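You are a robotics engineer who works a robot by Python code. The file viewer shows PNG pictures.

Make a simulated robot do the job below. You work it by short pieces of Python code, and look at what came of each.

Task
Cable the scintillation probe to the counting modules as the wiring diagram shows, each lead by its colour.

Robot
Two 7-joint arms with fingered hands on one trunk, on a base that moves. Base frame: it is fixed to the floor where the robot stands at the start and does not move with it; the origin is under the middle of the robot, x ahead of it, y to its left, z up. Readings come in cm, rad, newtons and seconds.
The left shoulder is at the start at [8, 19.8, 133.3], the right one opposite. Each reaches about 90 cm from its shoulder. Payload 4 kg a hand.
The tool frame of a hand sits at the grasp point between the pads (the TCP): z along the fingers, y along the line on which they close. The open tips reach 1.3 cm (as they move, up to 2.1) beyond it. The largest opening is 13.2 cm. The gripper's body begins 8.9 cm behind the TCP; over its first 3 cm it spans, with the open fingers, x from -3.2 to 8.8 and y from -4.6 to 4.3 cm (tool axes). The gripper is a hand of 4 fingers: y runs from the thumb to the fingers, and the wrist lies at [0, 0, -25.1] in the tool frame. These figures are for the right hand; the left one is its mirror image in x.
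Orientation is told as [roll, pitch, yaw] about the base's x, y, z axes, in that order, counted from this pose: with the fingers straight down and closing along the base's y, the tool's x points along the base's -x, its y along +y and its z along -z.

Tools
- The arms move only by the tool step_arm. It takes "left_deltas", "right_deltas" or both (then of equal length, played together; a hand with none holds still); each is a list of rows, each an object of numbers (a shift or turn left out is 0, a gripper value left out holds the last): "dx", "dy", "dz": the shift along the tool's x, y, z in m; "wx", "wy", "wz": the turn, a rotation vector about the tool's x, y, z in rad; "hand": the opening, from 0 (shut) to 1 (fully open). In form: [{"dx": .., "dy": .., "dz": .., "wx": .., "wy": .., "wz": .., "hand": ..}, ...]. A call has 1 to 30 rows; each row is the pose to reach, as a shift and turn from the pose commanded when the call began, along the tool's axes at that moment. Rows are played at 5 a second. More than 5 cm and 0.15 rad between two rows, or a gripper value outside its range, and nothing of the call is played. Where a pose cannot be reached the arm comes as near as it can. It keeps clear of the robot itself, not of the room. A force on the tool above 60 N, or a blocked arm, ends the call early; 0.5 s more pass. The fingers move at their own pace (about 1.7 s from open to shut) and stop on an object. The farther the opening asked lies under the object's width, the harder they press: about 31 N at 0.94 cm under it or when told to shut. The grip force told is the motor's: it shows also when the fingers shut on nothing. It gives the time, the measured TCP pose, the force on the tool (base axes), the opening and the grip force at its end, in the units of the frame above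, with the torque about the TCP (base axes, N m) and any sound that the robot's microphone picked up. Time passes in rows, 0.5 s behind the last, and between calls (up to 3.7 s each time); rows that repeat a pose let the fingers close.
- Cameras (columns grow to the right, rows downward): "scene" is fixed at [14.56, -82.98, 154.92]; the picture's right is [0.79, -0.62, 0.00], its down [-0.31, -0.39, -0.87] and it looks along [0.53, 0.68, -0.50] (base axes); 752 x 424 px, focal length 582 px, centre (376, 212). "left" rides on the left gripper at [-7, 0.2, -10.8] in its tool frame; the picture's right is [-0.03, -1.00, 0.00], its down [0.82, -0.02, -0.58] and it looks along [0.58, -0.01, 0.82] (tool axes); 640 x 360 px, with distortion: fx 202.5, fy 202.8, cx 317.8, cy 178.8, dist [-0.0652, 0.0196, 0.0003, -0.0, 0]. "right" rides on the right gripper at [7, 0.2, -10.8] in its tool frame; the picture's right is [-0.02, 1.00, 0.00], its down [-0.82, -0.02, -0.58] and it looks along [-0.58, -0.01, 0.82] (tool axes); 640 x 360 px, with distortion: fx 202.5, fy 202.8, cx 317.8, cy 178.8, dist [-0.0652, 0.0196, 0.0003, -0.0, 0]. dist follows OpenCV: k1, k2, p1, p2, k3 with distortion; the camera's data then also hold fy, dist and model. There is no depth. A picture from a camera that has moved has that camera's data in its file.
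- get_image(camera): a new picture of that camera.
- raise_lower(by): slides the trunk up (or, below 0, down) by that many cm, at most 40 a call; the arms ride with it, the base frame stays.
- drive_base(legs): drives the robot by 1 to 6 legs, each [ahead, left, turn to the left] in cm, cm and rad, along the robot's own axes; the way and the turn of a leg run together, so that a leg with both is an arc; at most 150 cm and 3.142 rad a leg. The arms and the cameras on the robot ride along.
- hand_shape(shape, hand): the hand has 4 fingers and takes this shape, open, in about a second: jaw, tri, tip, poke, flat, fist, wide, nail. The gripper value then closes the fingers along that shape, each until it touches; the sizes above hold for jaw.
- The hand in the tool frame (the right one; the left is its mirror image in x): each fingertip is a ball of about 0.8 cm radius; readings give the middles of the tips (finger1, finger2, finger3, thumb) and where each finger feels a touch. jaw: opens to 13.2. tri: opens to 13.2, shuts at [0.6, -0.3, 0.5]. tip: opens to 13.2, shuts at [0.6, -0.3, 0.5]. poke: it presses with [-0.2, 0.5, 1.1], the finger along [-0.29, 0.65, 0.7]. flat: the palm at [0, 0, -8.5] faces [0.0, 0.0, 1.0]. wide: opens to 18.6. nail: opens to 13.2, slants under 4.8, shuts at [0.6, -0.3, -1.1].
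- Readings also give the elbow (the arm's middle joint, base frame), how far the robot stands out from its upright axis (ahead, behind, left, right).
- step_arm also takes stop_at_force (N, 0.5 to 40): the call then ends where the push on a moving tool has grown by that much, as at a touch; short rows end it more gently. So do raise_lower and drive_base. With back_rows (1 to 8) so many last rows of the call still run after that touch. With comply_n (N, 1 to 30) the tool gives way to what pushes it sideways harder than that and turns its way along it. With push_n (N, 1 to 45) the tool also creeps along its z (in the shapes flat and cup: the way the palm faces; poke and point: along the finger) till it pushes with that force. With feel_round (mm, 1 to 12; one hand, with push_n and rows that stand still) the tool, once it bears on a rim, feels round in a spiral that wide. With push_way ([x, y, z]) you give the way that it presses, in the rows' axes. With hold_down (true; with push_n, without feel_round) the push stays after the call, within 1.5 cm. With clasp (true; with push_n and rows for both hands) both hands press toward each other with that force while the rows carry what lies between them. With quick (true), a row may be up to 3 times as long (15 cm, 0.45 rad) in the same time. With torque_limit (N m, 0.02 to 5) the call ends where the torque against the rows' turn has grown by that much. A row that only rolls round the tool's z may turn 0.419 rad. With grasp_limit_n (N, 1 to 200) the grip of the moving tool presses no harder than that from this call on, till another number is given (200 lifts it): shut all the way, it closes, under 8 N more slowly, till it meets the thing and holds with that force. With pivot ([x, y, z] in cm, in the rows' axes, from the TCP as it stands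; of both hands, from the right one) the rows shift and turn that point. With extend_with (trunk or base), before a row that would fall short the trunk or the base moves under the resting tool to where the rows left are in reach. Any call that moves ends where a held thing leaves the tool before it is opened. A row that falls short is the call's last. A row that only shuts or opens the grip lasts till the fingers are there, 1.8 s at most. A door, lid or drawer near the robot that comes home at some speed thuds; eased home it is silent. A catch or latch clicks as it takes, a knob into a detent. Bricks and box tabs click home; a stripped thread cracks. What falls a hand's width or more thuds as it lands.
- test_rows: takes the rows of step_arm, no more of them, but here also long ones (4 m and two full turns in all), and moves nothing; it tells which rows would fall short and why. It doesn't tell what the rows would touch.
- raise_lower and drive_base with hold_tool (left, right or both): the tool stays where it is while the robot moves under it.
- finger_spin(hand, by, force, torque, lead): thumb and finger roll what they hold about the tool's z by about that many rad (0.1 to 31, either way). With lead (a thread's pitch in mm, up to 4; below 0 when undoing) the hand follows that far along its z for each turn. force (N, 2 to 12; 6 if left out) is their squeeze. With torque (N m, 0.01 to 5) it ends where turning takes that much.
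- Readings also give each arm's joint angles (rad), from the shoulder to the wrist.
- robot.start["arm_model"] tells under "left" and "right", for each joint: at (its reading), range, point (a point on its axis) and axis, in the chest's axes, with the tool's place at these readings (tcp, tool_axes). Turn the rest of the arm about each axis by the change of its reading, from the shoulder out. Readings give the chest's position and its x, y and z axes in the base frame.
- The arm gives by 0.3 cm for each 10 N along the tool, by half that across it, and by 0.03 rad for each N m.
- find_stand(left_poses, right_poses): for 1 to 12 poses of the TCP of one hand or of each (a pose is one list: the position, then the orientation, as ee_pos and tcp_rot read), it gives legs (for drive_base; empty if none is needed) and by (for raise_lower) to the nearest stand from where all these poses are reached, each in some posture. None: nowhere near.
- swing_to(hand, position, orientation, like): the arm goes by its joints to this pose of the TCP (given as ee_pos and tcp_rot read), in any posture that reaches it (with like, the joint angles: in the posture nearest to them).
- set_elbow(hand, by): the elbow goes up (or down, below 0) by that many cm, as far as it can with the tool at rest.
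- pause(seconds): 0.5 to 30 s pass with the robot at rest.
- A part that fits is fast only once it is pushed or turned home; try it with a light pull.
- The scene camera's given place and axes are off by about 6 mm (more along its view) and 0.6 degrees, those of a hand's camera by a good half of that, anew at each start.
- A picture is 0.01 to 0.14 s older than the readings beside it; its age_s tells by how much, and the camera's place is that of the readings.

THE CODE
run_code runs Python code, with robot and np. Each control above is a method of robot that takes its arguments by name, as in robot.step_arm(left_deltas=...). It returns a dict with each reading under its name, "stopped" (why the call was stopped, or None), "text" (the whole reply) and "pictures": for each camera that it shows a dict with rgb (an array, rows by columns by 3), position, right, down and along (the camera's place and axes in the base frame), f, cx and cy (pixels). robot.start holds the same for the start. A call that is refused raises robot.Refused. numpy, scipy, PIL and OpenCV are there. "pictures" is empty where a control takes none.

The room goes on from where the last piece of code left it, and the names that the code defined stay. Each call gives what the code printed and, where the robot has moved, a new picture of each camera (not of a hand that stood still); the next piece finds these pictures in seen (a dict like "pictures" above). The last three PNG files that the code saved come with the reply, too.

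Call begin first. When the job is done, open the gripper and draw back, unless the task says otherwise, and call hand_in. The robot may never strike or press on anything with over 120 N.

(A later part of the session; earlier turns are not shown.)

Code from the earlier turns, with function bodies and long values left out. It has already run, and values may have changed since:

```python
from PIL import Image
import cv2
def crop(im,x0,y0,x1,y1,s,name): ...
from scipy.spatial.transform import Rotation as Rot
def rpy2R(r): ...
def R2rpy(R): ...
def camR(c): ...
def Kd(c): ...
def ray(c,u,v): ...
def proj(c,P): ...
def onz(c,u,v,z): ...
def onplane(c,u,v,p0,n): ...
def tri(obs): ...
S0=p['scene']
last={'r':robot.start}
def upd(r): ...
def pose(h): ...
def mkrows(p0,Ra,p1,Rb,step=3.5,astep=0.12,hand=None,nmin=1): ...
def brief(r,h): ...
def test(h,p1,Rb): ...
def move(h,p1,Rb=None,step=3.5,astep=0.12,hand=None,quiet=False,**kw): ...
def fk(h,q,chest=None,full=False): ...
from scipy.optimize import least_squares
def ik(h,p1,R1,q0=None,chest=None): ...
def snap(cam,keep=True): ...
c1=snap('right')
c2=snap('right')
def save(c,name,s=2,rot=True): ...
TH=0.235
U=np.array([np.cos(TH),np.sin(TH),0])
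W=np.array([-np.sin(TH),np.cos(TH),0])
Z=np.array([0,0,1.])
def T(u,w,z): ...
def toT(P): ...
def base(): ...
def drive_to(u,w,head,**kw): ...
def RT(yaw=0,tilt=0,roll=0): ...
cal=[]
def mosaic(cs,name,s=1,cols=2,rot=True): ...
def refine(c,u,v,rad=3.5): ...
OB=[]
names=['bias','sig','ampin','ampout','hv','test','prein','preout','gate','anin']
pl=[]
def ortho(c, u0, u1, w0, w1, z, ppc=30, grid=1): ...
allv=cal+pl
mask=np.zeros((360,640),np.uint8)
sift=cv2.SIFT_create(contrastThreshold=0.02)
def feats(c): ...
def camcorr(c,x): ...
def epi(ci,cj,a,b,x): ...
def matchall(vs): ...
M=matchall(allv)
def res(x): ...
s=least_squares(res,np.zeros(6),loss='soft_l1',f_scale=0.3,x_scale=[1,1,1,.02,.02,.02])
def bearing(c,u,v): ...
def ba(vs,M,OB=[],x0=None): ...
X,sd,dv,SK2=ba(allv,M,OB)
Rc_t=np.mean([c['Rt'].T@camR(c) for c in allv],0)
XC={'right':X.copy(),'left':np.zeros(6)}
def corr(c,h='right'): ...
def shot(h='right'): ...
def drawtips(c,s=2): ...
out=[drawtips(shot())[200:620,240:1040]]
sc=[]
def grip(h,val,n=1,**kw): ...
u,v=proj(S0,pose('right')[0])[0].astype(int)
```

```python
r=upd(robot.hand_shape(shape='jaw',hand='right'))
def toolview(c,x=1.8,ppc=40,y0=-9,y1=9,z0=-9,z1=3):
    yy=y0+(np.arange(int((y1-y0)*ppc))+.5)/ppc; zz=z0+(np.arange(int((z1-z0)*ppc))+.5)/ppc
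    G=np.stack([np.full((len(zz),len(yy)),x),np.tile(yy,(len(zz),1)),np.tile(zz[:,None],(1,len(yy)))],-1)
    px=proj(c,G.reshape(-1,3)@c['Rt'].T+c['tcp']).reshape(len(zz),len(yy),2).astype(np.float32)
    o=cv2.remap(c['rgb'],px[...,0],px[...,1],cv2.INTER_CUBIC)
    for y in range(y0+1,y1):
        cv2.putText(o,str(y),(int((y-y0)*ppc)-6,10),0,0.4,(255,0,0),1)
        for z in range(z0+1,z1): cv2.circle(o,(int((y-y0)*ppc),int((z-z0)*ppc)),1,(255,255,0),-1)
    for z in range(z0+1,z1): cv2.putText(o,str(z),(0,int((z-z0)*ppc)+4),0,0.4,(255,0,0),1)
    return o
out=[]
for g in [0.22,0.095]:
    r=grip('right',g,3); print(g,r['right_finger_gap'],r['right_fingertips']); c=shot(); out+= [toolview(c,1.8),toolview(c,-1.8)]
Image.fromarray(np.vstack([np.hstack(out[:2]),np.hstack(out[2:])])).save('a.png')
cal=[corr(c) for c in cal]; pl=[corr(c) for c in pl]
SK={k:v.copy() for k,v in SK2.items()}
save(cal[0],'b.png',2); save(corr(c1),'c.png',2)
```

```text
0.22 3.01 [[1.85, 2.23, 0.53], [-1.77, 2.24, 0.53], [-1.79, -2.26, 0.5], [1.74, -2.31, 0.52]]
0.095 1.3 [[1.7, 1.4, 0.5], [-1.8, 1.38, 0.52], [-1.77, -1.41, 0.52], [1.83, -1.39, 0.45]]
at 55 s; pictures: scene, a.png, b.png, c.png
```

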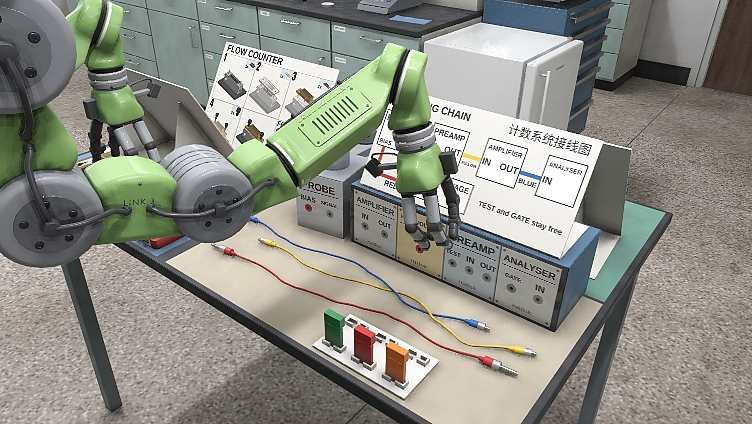

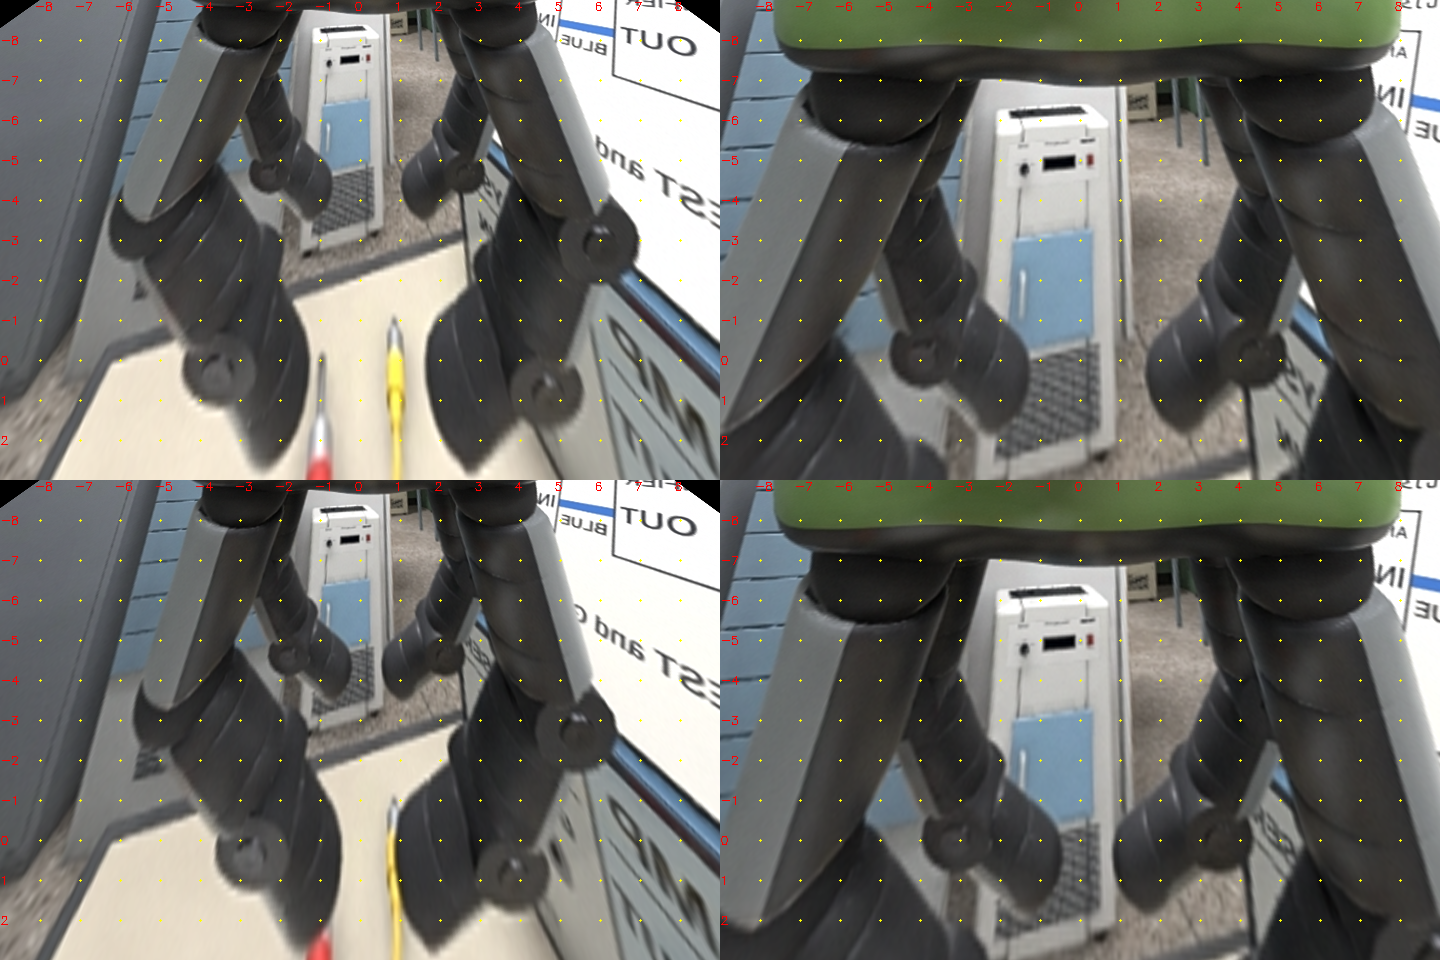

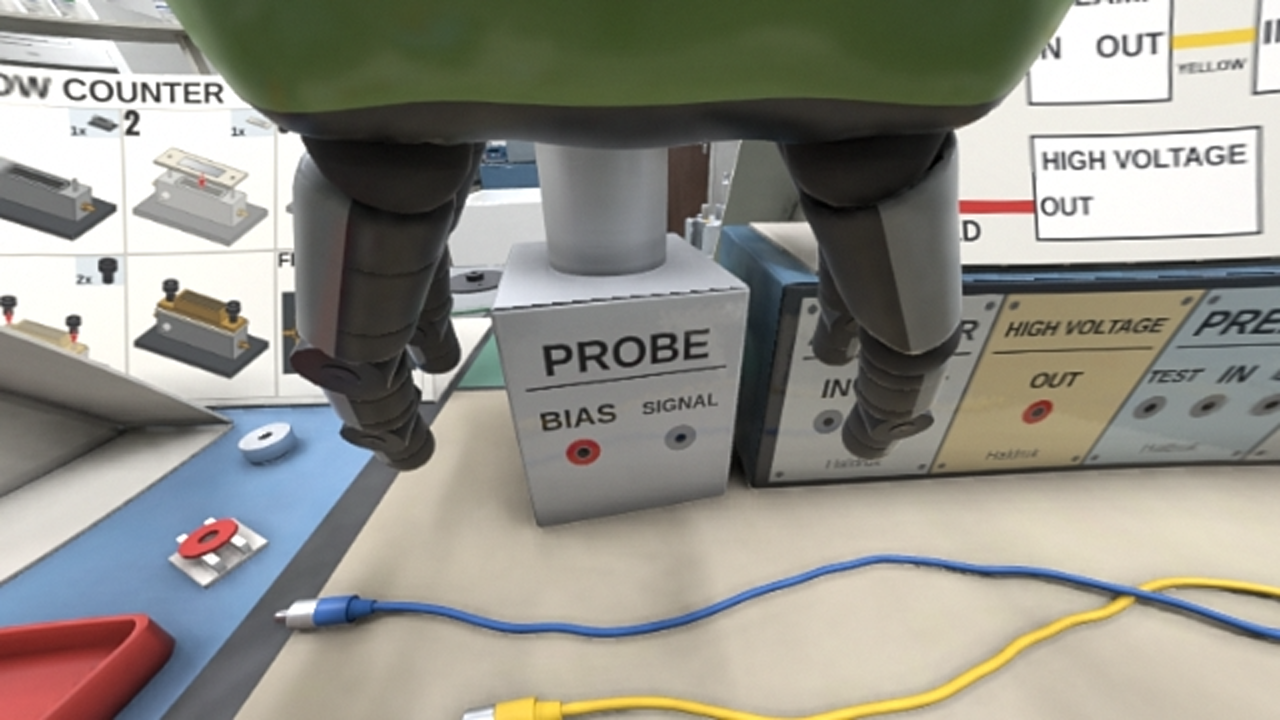

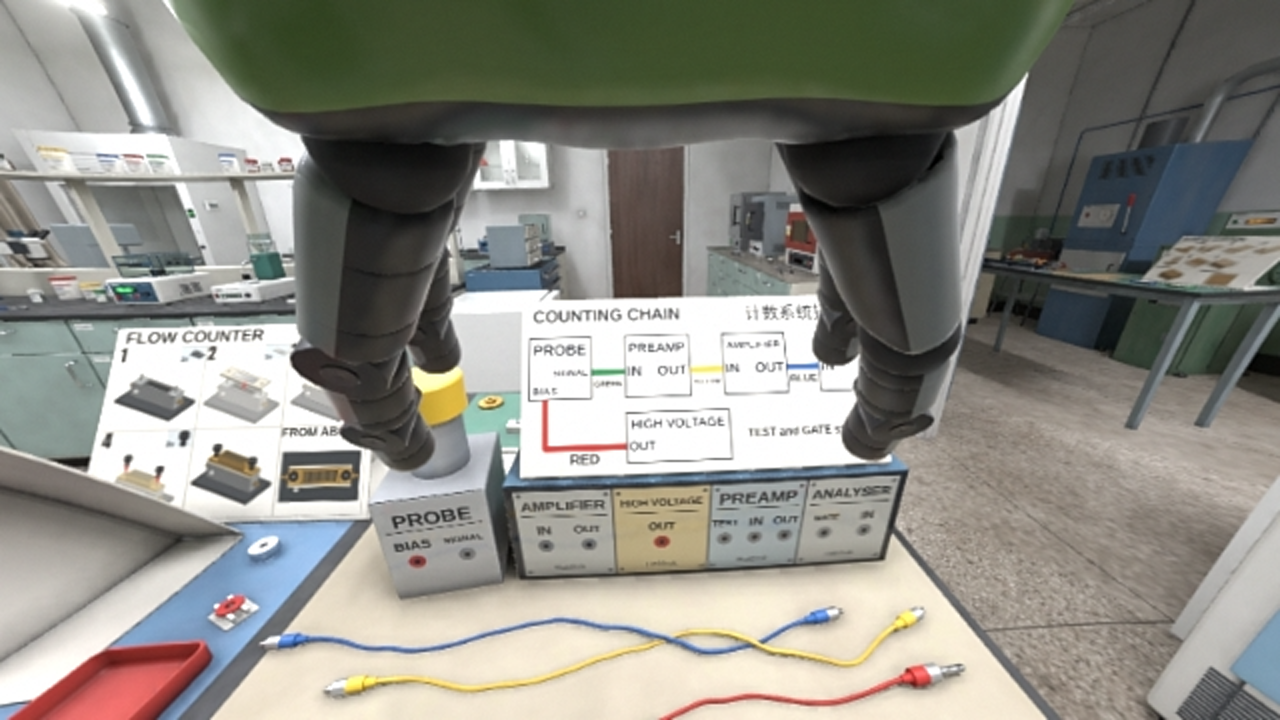

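```python
def rp(x,y,s=2): return 639.5-(x+.5)/s, 359.5-(y+.5)/s
def nrm(a,b):
    e=(a-b); e[2]=0; e/=np.linalg.norm(e); return np.cross(e,Z)
NP=nrm(SK['bias'],SK['sig']); NC=nrm(SK['ampin'],SK['anin'])
print('yaw probe',np.arctan2(NP[1],NP[0])-TH,'crate',np.arctan2(NC[1],NC[0])-TH)
for q in [(495,308),(748,288),(538,526),(725,494)]: print('probe',toT(onplane(cal[0],*rp(*q),SK['bias'],NP)))
for q in [(783,285),(750,487),(1200,465),(1200,277)]: print('crate',toT(onplane(cal[0],*rp(*q),SK['hv'],NC)))
ztop=onplane(cal[0],*rp(495,308),SK['bias'],NP)[2]
for q in [(606,275),(548,260),(665,258),(511,245),(680,234)]: print('ptop',toT(onz(cal[0],*rp(*q),ztop)))
c1c=corr(c1);c2c=corr(c2)
print('card BL',toT(tri([(c1c,*rp(521,478)),(cal[2],639-112,359-(501-360))])[0]))
print('card TL',toT(tri([(c1c,*rp(524,304)),(c2c,*rp(479,551))])[0]))
print('cap',toT(tri([(S0,333,116),(c2c,*rp(350,670))])[0]))
print(c['Rt'].T@(c['position']-c['tcp']), np.mean([c['Rt'].T@(c['position']-c['tcp']) for c in cal+pl],0))
ims=[ortho(c,56,71,-63,-43,86.5,35) for c in pl[1:]]
Image.fromarray(np.vstack([np.hstack(ims[:2]),np.hstack(ims[2:])])).save('a.png')
```

```text
yaw probe 0.1903909932612271 crate 0.019623997864304354
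probe [70.81 -2.09 99.93]
probe [ 72.96 -13.28  99.83]
probe [70.78 -1.93 86.31]
probe [ 72.98 -13.36  86.26]
crate [ 73.43 -15.1   99.8 ]
crate [ 73.43 -15.06  86.34]
crate [ 74.04 -46.57  86.33]
crate [ 73.86 -37.03  99.79]
ptop [75.09 -6.49 99.93]
ptop [78.31 -2.88 99.93]
ptop [78.19 -9.71 99.93]
ptop [82.47  0.44 99.93]
ptop [ 84.76 -11.2   99.93]
card BL [ 74.26 -17.24 100.58]
card TL [ 84.52 -16.96 117.62]
cap [ 77.04  -7.77 112.56]
[  7.07   0.14 -11.29] [  6.99   0.01 -11.21]
at 55 s; pictures: a.png
```

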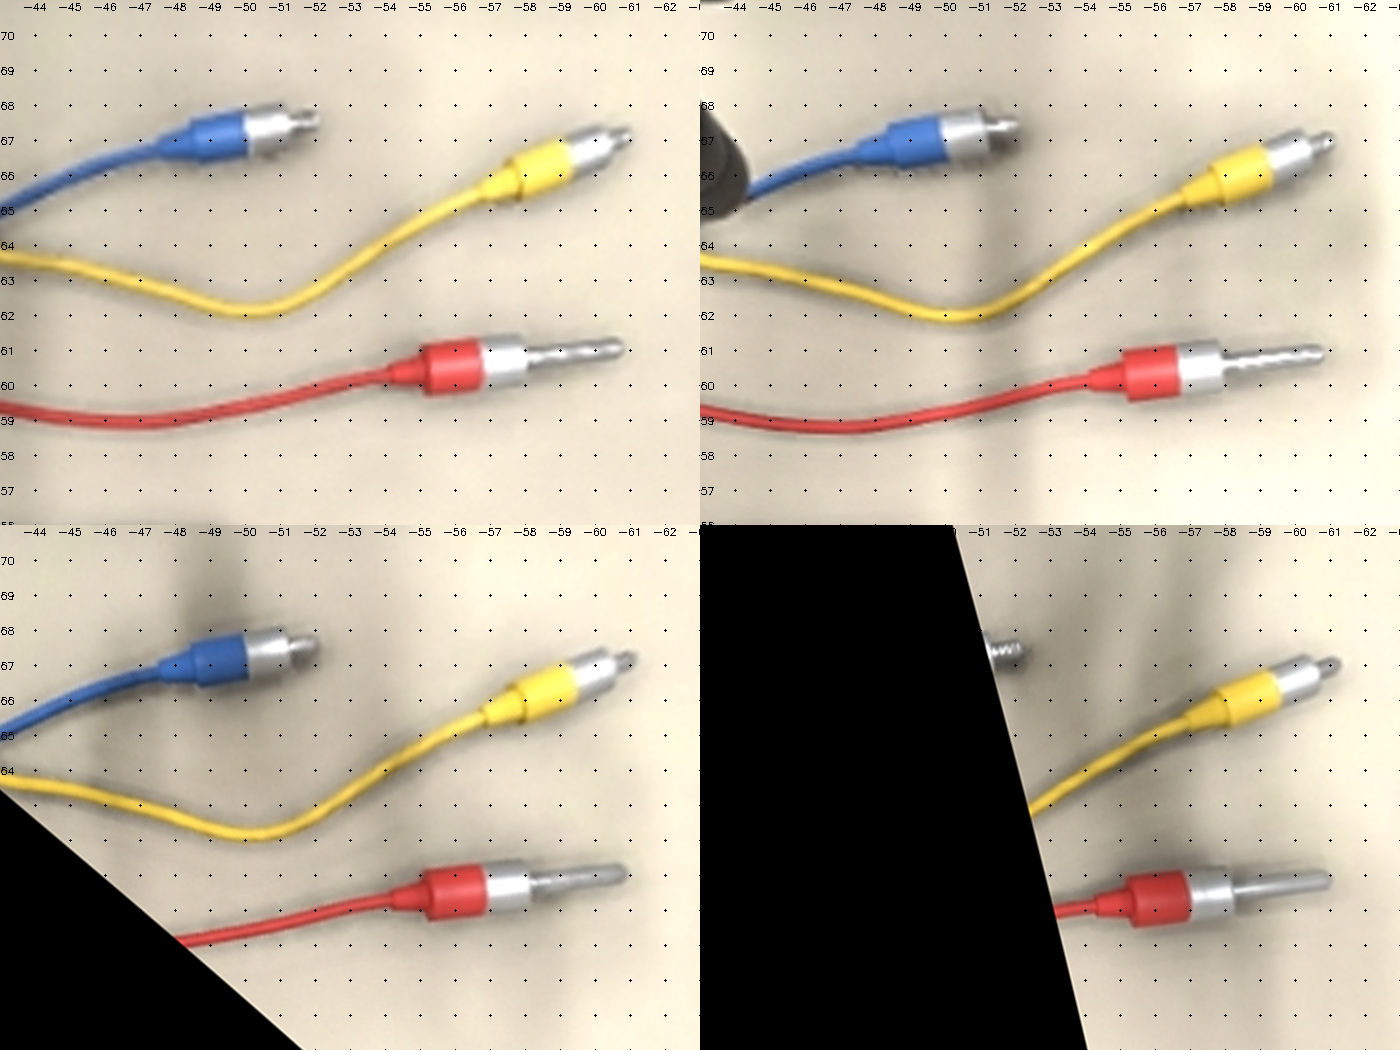

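```python
ZT=86.3
PC=np.array([6.99,-0.09,-11.21]); RC=Rot.from_matrix([c['Rt'].T@camR(c) for c in cal+pl]).mean().as_matrix()
MOUNT={'right':(PC,RC)}
def shot(h='right'):
    r=robot.get_image(camera=h); c=dict(r['pictures'][h])
    if h+'_ee_pos' in r: upd(r)
    c=corr(c,h); c['hand']=h; c['tips']=np.array(last['r'][h+'_fingertips'])
    c['tcp_read'],c['Rt_read']=pose(h)
    if h in MOUNT:
        pc,rc=MOUNT[h]; c['Rt']=camR(c)@rc.T; c['tcp']=c['position']-c['Rt']@pc
    else: c['tcp'],c['Rt']=pose(h)
    return c
print(toT(pose('left')[0]))
for P in [(32,20,103),(30,22,100),(34,24,103)]:
    print(P,test('left',T(*P),RT()).split('\n')[0])
print(robot.get_image(camera='right')['text'])
```

```text
[ 41.38  10.49 107.65]
(32, 20, 103) left hand would fall short: row 2 (row 2: the arm would meet the robot's body; short by 5.9 cm and 0.0 rad; no clear posture reaches the last pose from here; it does with the base 7.1 cm ahead and 7.1 to the left; it does with the tool turned by [0.262, 0.052, 0.0] rad about the base axes; with extend_with the robot looks for a place from which the rows are in reach)
(30, 22, 100) left hand would fall short: row 2, 3 (row 2: the arm would meet the robot's body; short by 3.4 cm and 0.0 rad; no clear posture reaches the last pose from here; it does with the base 0.0 cm ahead and 10.0 to the left; it does with the tool turned by [0.262, 0.052, 0.0] rad about the base axes; with extend_with the robot looks for a place from which the rows are in reach)
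(34, 24, 103) left hand would fall short: row 2, 3 (row 2: the arm would meet the robot's body; short by 3.8 cm and 0.0 rad; no clear posture reaches the last pose from here; it does with the base 0.0 cm ahead and 10.0 to the left; it does with the tool turned by [0.227, -0.14, 0.0] rad about the base axes; with extend_with the robot looks for a place from which the rows are in reach)
taken
at 55 s; pictures: scene
```

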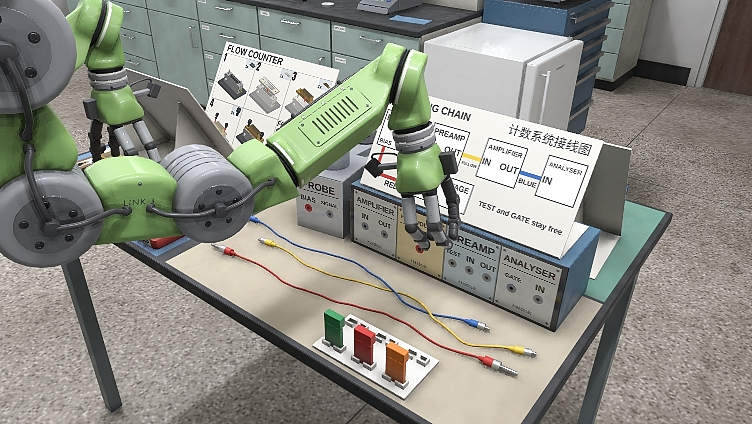

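```python
r=move('right',T(55,-42,104),RT(-1.18,0.0),hand=0.22)
r=drive_to(11,-18,0)
print(toT(pose('right')[0]),toT(pose('left')[0]))
def dirT(yaw): return U*np.cos(yaw)+W*np.sin(yaw)
for P,y in [((65.2,-56.8,87.6),-1.18),((66.5,-47.4,87.6),-1.36),((70.3,-57,92),0),((70.3,-47,92),0),((70.3,-32.6,92),0),((54,-58,87.6),-1.4)]:
    print(P,test('right',T(*P),RT(y,0)).split('\n')[0], ik('right',T(*P),RT(y,0)))
```

```text
t 56.2 stopped None right [ 63.29 -28.2  104.06] [0.002, -0.004, -0.942] F [-0.6, 0.0, -0.7] T [0.0, -0.01, -0.01] gap 2.86 grip 0.1
base [ 11.25 -18.56] head 0.001 stopped None t 58.1
[ 60.12 -54.88 103.88] [ 46.28  -2.11 107.72]
(65.2, -56.8, 87.6) every row is in reach (array([ 0.38,  0.22,  0.7 ,  0.61,  0.59, -1.85, -0.18]), np.float64(0.00025900225620827924))
(66.5, -47.4, 87.6) every row is in reach (array([ 0.19,  0.14,  0.78,  0.63,  0.59, -1.87,  0.19]), np.float64(0.00020206355140289174))
(70.3, -57, 92) every row is in reach (array([ 0.35,  0.48,  0.52,  0.59,  0.62, -1.93, -1.3 ]), np.float64(0.00047356985362532686))
(70.3, -47, 92) every row is in reach (array([ 0.17,  0.32,  0.65,  0.66,  0.66, -2.  , -1.08]), np.float64(0.0003318273342957979))
(70.3, -32.6, 92) every row is in reach (array([-0.11,  0.29,  0.69,  0.66,  0.66, -2.  , -0.8 ]), np.float64(0.0002939380834223173))
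(54, -58, 87.6) every row is in reach (array([ 0.51, -0.27,  0.99,  0.9 ,  0.65, -1.98, -0.03]), np.float64(0.00013579361876185178))
at 58 s; pictures: scene, right, left
```

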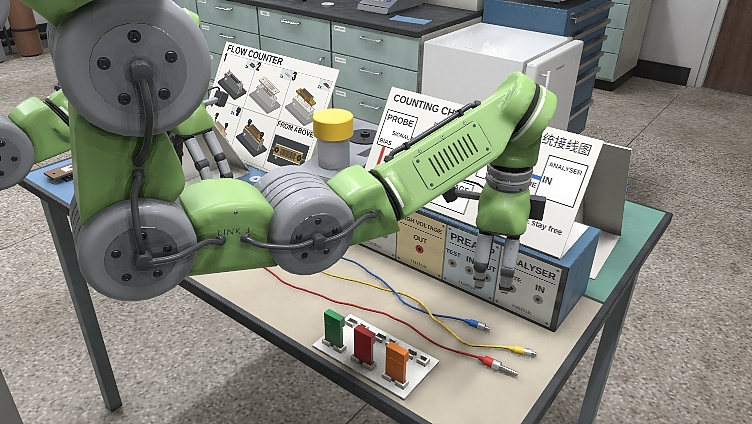

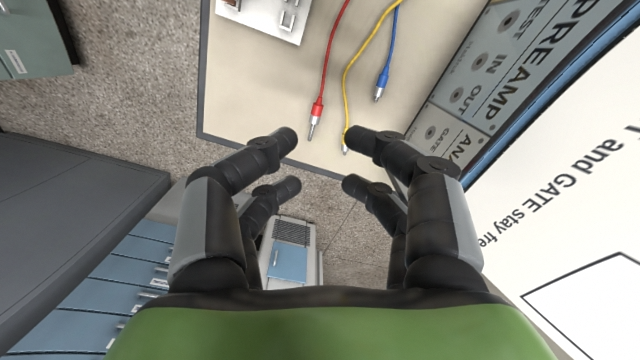

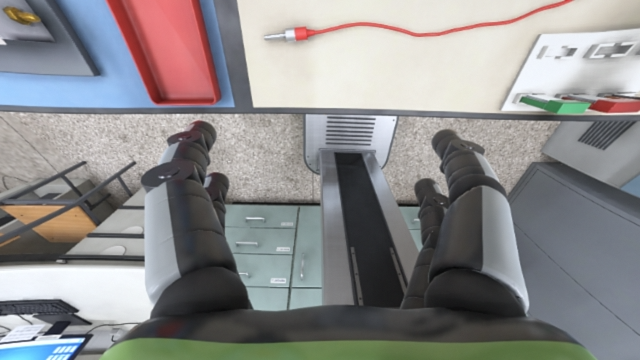

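```python
def scene(): return robot.get_image(camera='scene')['pictures']['scene']
def planeview(c,O,e1,e2,a0,a1,b0,b1,ppc=25,lab=2):
    aa=a0+(np.arange(int((a1-a0)*ppc))+.5)/ppc; bb=b0+(np.arange(int((b1-b0)*ppc))+.5)/ppc
    G=O+aa[None,:,None]*e1+bb[:,None,None]*e2
    px=proj(c,G.reshape(-1,3)).reshape(len(bb),len(aa),2).astype(np.float32)
    o=cv2.remap(c['rgb'],px[...,0],px[...,1],cv2.INTER_CUBIC)
    for a in range(int(a0)+1,int(a1)):
        if a%lab==0: cv2.putText(o,str(a),(int((a-a0)*ppc)-6,10),0,0.4,(255,0,0),1)
        for b in range(int(b0)+1,int(b1)): cv2.circle(o,(int((a-a0)*ppc),int((b-b0)*ppc)),1,(255,0,255),-1)
    for b in range(int(b0)+1,int(b1)):
        if b%lab==0: cv2.putText(o,str(b),(0,int((b-b0)*ppc)+4),0,0.4,(255,0,0),1)
    return o
s=scene(); P,R=pose('right')
Image.fromarray(planeview(s,P,-R[:,0],R[:,2],-14,14,-38,4,22)).save('a.png')
```

```text
at 58 s; pictures: a.png
```

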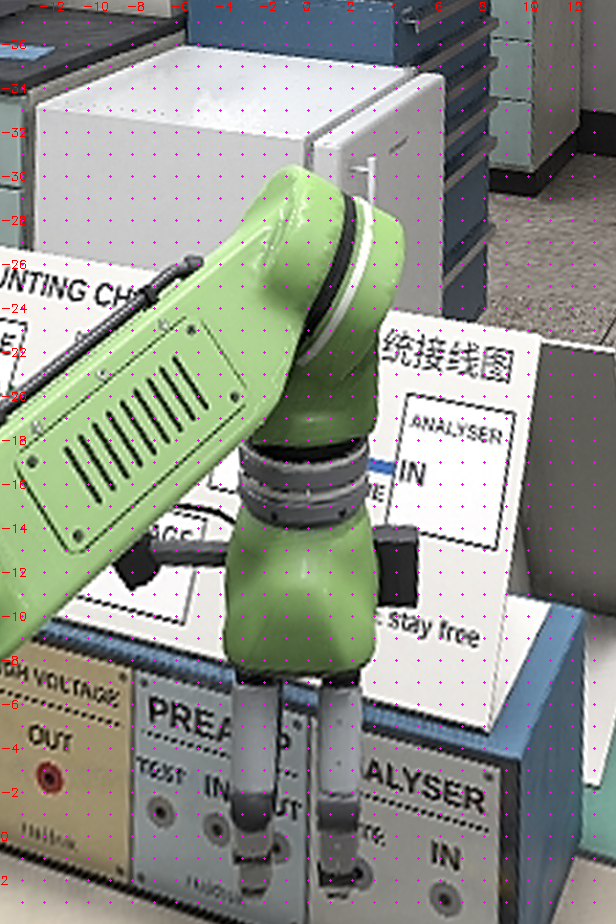

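```python
def above(b,yaw,h): # b: pinch point (u,w); front pair at 1.8 ahead of the TCP
    return T(b[0],b[1],ZT+1.3+h)-1.8*dirT(yaw)
r=move('right',above((65.85,-58.4),-1.18,4),RT(-1.18,0))
c=shot()
def plugview(c,b,yaw,rad=0.62,ppc=50):
    return planeview(c,T(b[0],b[1],ZT+rad),dirT(yaw-np.pi/2),-dirT(yaw),-5,5,-6,7,ppc,1)
Image.fromarray(np.hstack([plugview(c,(65.85,-58.4),-1.18),plugview(pl[2],(65.85,-58.4),-1.18)])).save('a.png')
print(toT(c['tcp']),toT(c['tcp_read']))
print('card BR',toT(onz(cal[3],639-(1047-640),359-(494-360),100.3)),toT(onz(cal[2],639-558,359-(494-360),100.3)),toT(onz(cal[2],639-112,359-(501-360),100.3)))
```

```text
t 59.4 stopped None right [ 76.46 -39.72  91.62] [-0.002, 0.004, -0.944] F [-0.1, 0.4, 0.0] T [-0.04, -0.03, -0.03] gap 2.89 grip 0.0
[ 65.07 -56.3   91.63] [ 65.11 -56.43  91.62]
card BR [ 75.18 -58.26 100.3 ] [ 75.08 -59.08 100.3 ] [ 75.03 -16.38 100.3 ]
at 59 s; pictures: scene, right, a.png
```

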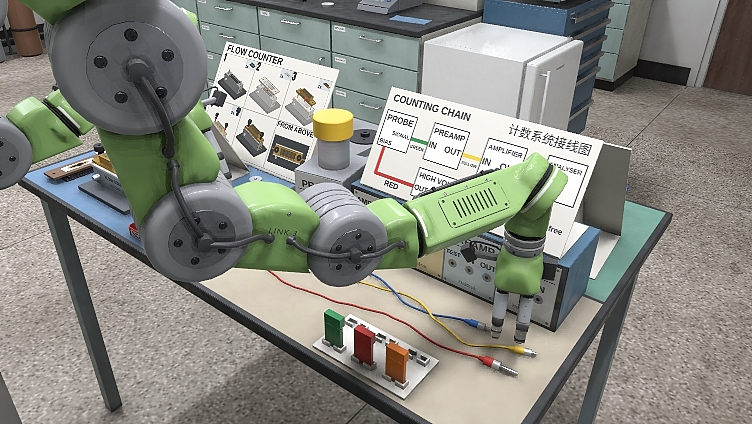

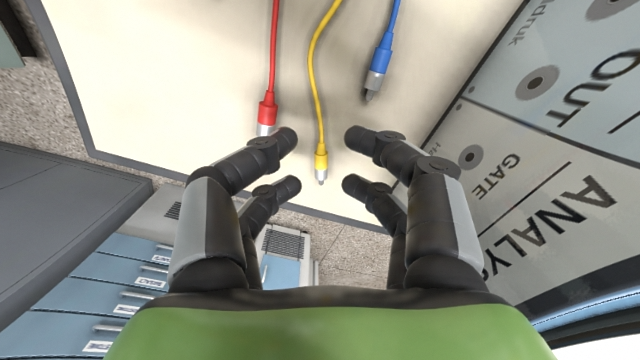

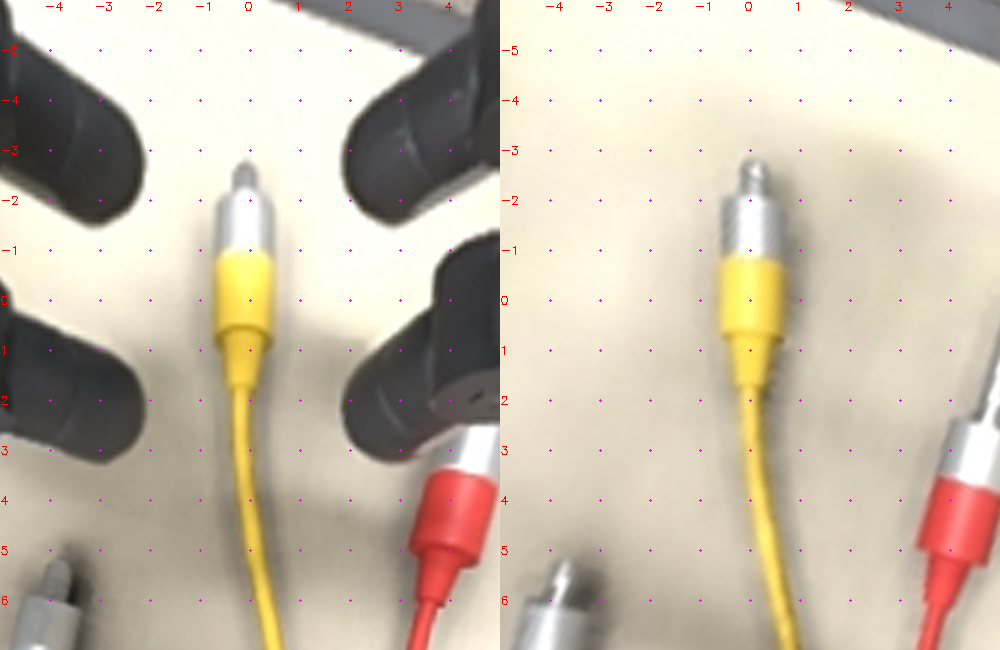

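```python
def rel(h,d,dR=None,step=1.0,hand=None,n=None,quiet=False,**kw):
    # shift by d (base axes, cm) from the commanded pose
    p0,Ra=pose(h); Rb=Ra if dR is None else dR@Ra
    rows=mkrows(p0,Ra,p0+np.array(d,float),Rb,step,0.1,hand,n or 1)
    r=upd(robot.step_arm(**{h+'_deltas':rows},**kw))
    if not quiet: brief(r,h); print('   table frame',toT(r[h+'_ee_pos']),'F',toT(r[h+'_contact_force']))
    return r
tgt=T(65.85,-58.4,0)-0.2*dirT(-1.18)+0.1*dirT(-1.18+np.pi/2)-1.8*dirT(-1.18)
d=tgt-c['tcp']; d[2]=-3.0; print(d)
r=rel('right',d,hand=0.18)
r=rel('right',[0,0,-1.6],step=0.2,stop_at_force=2.5)
print(r['text'])
```

```text
[ 0.16 -0.19 -3.  ]
t 60.6 stopped None right [ 76.61 -39.93  88.74] [0.002, 0.0, -0.944] F [0.0, 0.5, -0.4] T [-0.02, -0.05, -0.02] gap 2.34 grip 0.1
   table frame [ 65.21 -56.67  88.74] F [ 0.12  0.49 -0.4 ]
t 62.7 stopped stopped in row 8 (right hand): the force on the tool changed by as much as was asked; the commanded pose now lies on the row's line, as far along as the tool got right [ 76.57 -39.83  87.56] [0.0, -0.002, -0.944] F [0.9, 0.6, 0.0] T [-0.02, 0.0, 0.02] gap 2.33 grip 0.1
   > right_touch: [-, -, [-1.74, -1.98, 1.51], -]
   table frame [ 65.19 -56.56  87.56] F [1.01 0.37 0.  ]
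time: 62.7
left_ee_pos: [45.4, 9.01, 107.53]
left_tcp_rot: [0.001, 0.001, 0.236]
left_contact_force: [0.1, 1.0, 0.2]
left_wrist_torque: [-0.01, -0.03, -0.02]
left_finger_gap: 13.17
left_grasp_force: 0.1
left_shape: jaw
left_fingertips: [[-1.69, 7.45, 0.41], [1.85, 7.4, 0.47], [1.82, -7.39, 0.46], [-1.79, -7.43, 0.52]]
left_joint angles: [-0.126, -1.025, 1.681, 1.408, 1.838, 2.869, -2.749]
left_elbow: [16.84, 5.64, 121.49]
right_ee_pos: [76.57, -39.83, 87.56]
right_tcp_rot: [0.0, -0.002, -0.944]
right_contact_force: [0.9, 0.6, 0.0]
right_wrist_torque: [-0.02, 0.0, 0.02]
right_finger_gap: 2.33
right_grasp_force: 0.1
right_shape: jaw
right_fingertips: [[1.74, 1.95, 0.54], [-1.78, 2.05, 0.47], [-1.78, -2.06, 0.41], [1.85, -1.99, 0.51]]
right_touch: [-, -, [-1.74, -1.98, 1.51], -]
right_joint angles: [0.387, 0.234, 0.648, 0.661, 0.593, -1.866, -0.185]
right_elbow: [46.42, -35.27, 117.1]
right joints allow a turn about the tool's z of: [3.316, -2.793]
trunk travel left (down, up): [-82.4, 1.6]
robot x, y, heading: [15.24, -15.41, 0.236]
stands out: [60.6, 27.5, 27.5, 44.2]
chest position: [15.23, -15.08, 141.5]
chest axes: [[0.9722, 0.234, -0.0017], [-0.234, 0.9722, 0.0005], [0.0018, -0.0001, 1.0]]
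stopped in row 8 (right hand): the force on the tool changed by as much as was asked; the commanded pose now lies on the row's line, as far along as the tool got
at 63 s; pictures: scene, right
```

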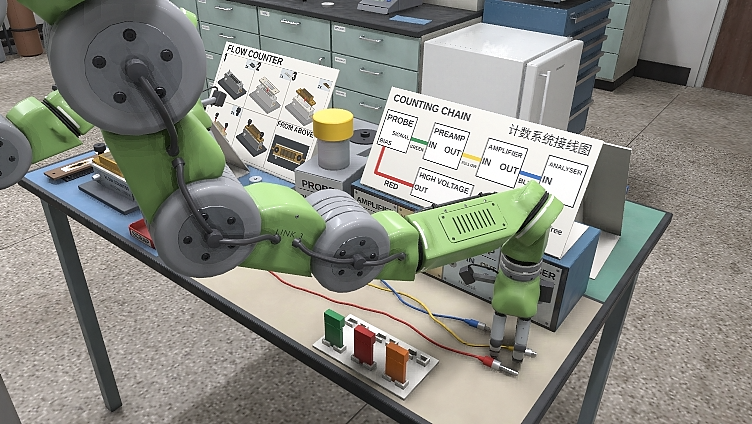

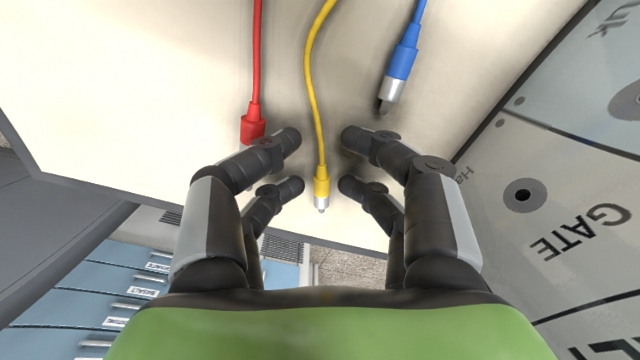

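```python
def handview(c,name=None,s=5,box=(270,100,375,250)):
    x0,y0,x1,y1=box
    a=cv2.resize(c['rgb'][y0:y1,x0:x1],None,fx=s,fy=s,interpolation=cv2.INTER_CUBIC)[::-1,::-1].copy()
    if name: Image.fromarray(a).save(name)
    return a
def tips(r,h='right'): print('gap',r[h+'_finger_gap'],'grip',r[h+'_grasp_force'],'tips',r[h+'_fingertips'],'touch',r.get(h+'_touch'),'F',r[h+'_contact_force'])
c0=shot()
r=grip('right',0.0,3,grasp_limit_n=15); tips(r)
c=shot()
Image.fromarray(np.hstack([handview(c0),handview(c)])).save('a.png')
```

```text
gap 0.0 grip 5.0 tips [[1.8, 0.63, 0.76], [-1.8, 1.14, 0.49], [-1.75, -0.93, 0.51], [1.87, -0.49, 0.72]] touch [None, [-1.8, 0.75, 0.8], [-1.94, -0.46, 0.75], None] F [-0.2, 0.7, 2.7]
at 65 s; pictures: scene, right, a.png
```

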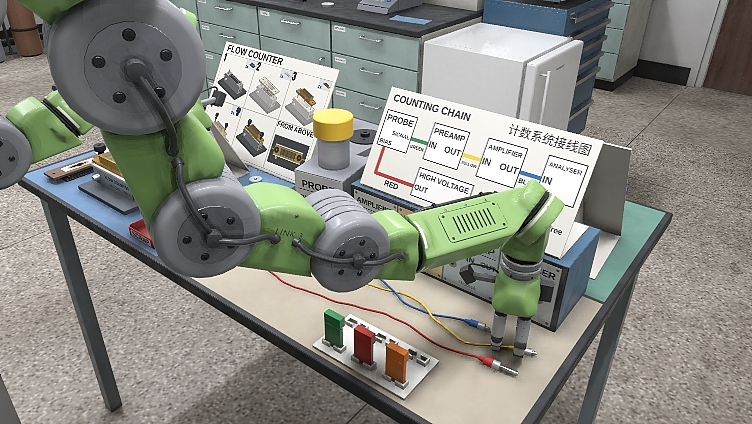

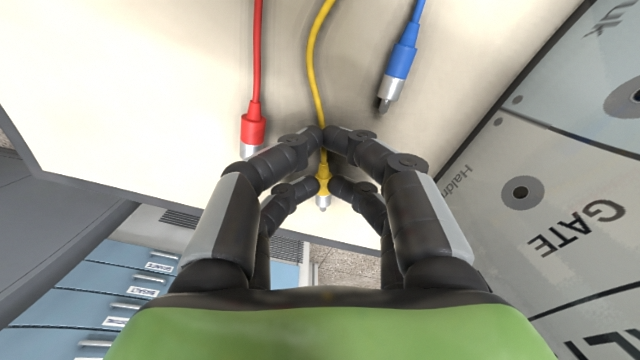

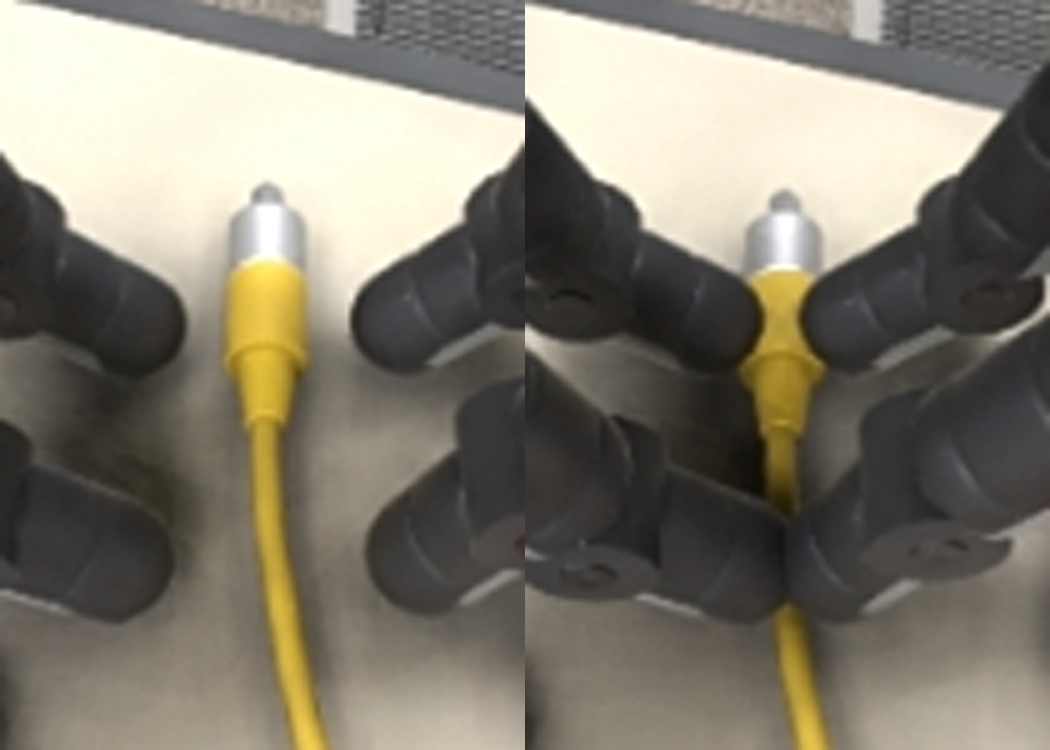

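```python
r=rel('right',[0,0,1.6],step=0.4); tips(r)
r=upd(robot.pause(seconds=1)); tips(r)
c2_=shot()
Image.fromarray(np.hstack([handview(c),handview(c2_)])).save('a.png')
```

```text
t 65.9 stopped None right [ 76.6  -40.07  89.03] [0.002, -0.002, -0.944] F [-0.2, 1.0, -0.5] T [-0.01, 0.0, 0.0] gap 0.0 grip 5.3
   table frame [ 65.16 -56.8   89.03] F [ 0.04  1.02 -0.5 ]
gap 0.0 grip 5.3 tips [[1.81, 0.85, 0.73], [-1.78, 0.78, 0.38], [-1.79, -0.51, 0.44], [1.87, -0.49, 0.72]] touch None F [-0.2, 1.0, -0.5]
gap 0.0 grip 5.0 tips [[1.81, 0.85, 0.73], [-1.78, 0.78, 0.38], [-1.83, -0.42, 0.38], [1.87, -0.49, 0.72]] touch None F [-0.2, -0.4, 0.1]
at 67 s; pictures: scene, right, a.png
```

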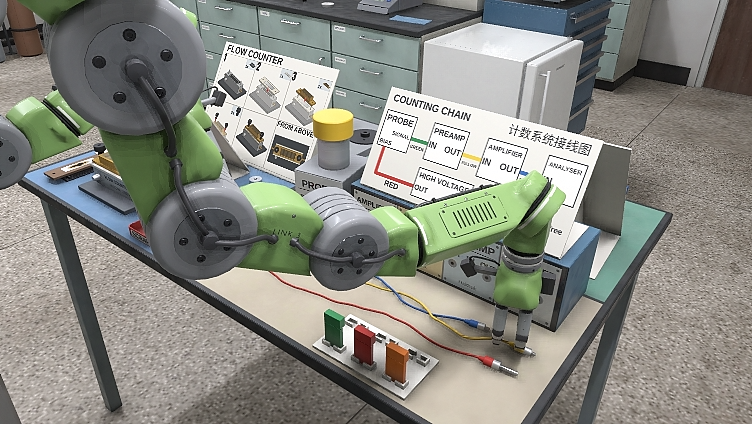

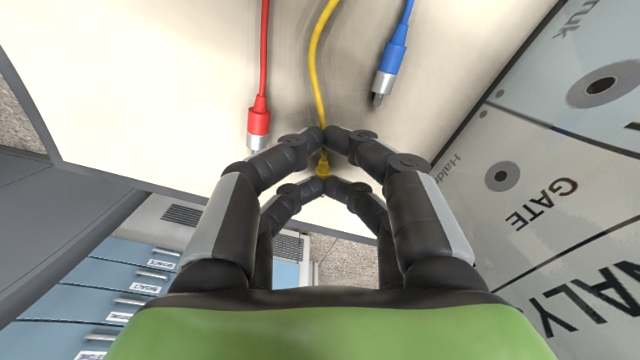

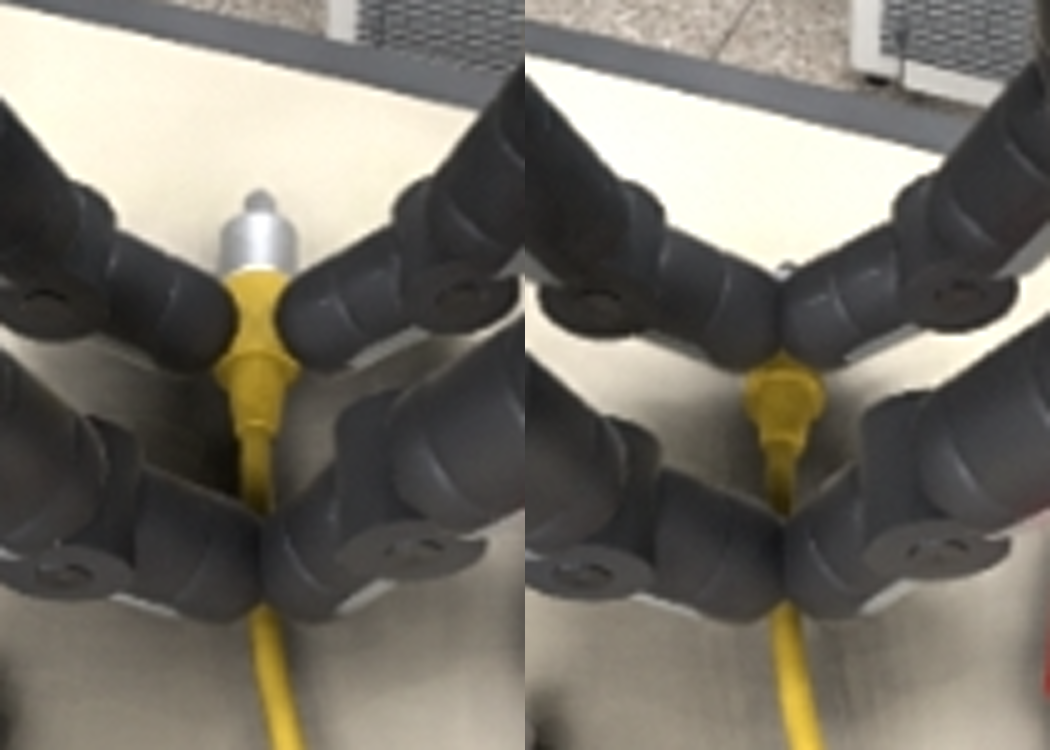

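```python
r=rel('right',[0,0,8],step=3)
r=rel('right',-4*U,step=3,quiet=True)
r=upd(robot.hand_shape(shape='nail',hand='right'))
out=[]
for g in [0.18,0.09]:
    r=grip('right',g,3); tips(r); c=shot(); out+= [toolview(c,1.8),toolview(c,-1.8)]
Image.fromarray(np.vstack([np.hstack(out[:2]),np.hstack(out[2:])])).save('a.png')
Image.fromarray(plugview(c,(65.85,-58.4),-1.18)).save('b.png')
```

```text
t 68.0 stopped None right [ 76.51 -39.86  96.95] [0.003, -0.002, -0.944] F [-0.6, 0.0, -1.7] T [-0.02, 0.0, 0.01] gap 0.0 grip 13.4
   table frame [ 65.13 -56.58  96.95] F [-0.58  0.14 -1.7 ]
gap 2.4 grip 0.0 tips [[1.76, 1.99, -1.16], [-1.74, 1.83, -1.08], [-1.82, -1.91, -1.11], [1.72, -2.02, -1.08]] touch None F [-0.3, -0.2, -0.7]
gap 1.18 grip 0.0 tips [[1.8, 1.37, -1.14], [-1.85, 1.41, -1.05], [-1.79, -1.47, -1.09], [1.83, -1.43, -1.09]] touch None F [0.5, 0.4, 0.0]
at 74 s; pictures: scene, right, a.png, b.png
```

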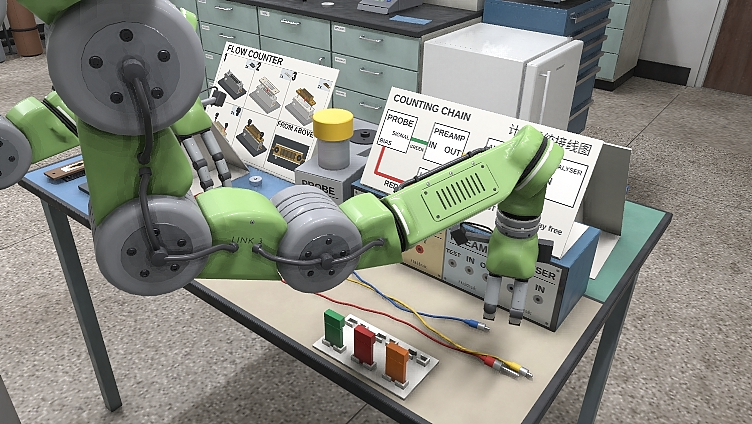

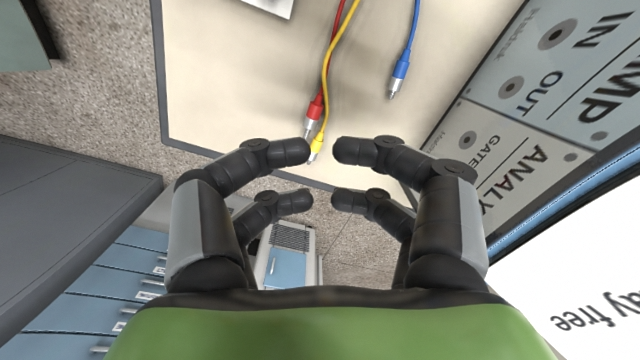

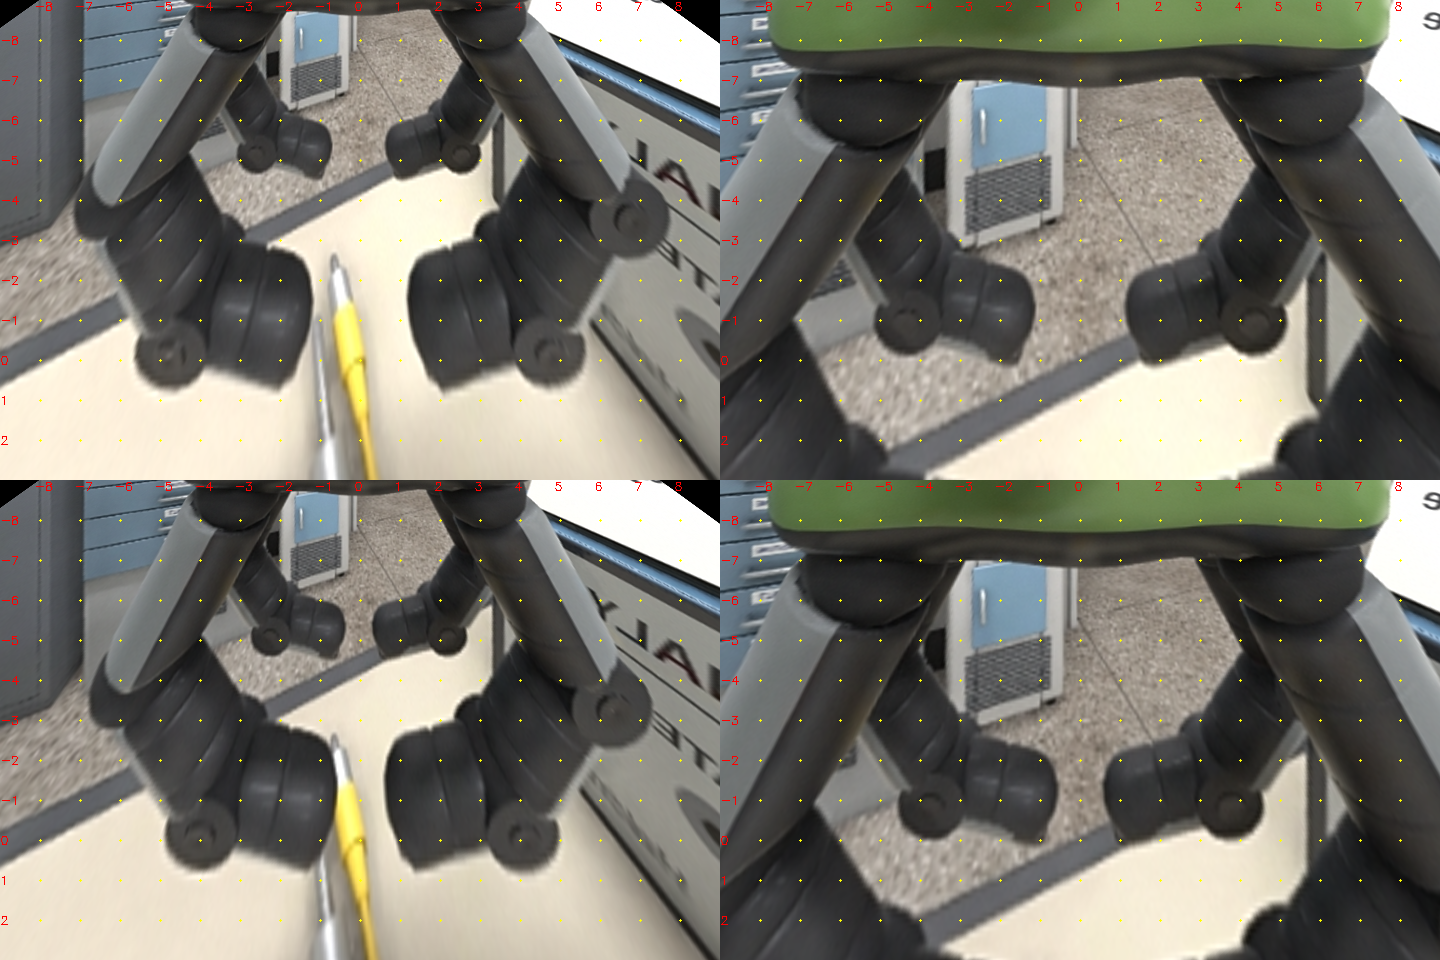

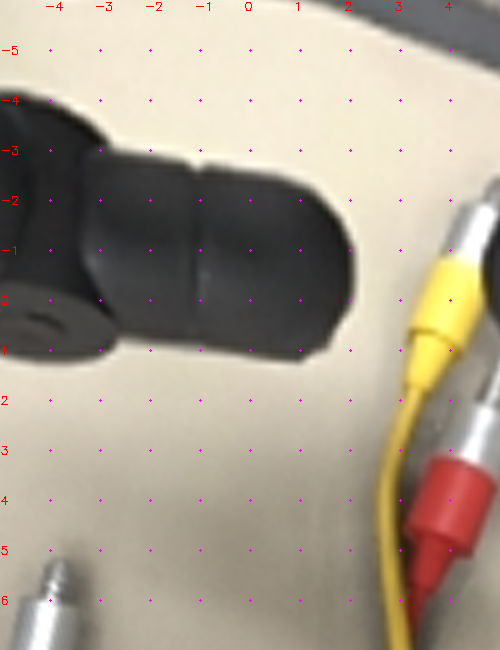

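```python
print(last['r']['text'][-600:])
r=move('right',T(61,-59,95),RT(-1.4,0),hand=0.36)
c=shot()
Image.fromarray(ortho(c,54,72,-66,-44,ZT+0.6,45)).save('a.png')
```

```text
.02]
right_finger_gap: 1.18
right_grasp_force: 0.0
right_shape: nail
right_fingertips: [[1.8, 1.37, -1.14], [-1.85, 1.41, -1.05], [-1.79, -1.47, -1.09], [1.83, -1.43, -1.09]]
right_joint angles: [0.421, -0.052, 1.068, 0.78, 0.808, -2.25, -0.003]
right_elbow: [42.29, -35.3, 118.97]
right joints allow a turn about the tool's z of: [3.142, -3.316]
trunk travel left (down, up): [-82.4, 1.6]
robot x, y, heading: [15.24, -15.41, 0.236]
stands out: [57.3, 27.5, 27.5, 44.3]
chest position: [15.21, -15.08, 141.5]
chest axes: [[0.9722, 0.2341, -0.0015], [-0.2341, 0.9722, 0.0005], [0.0016, -0.0001, 1.0]]
t 75.4 stopped None right [ 73.11 -43.33  95.09] [0.0, 0.0, -1.166] F [-0.1, -0.4, 0.4] T [-0.03, -0.01, 0.03] gap 4.84 grip 0.0
at 75 s; pictures: scene, right, a.png
```

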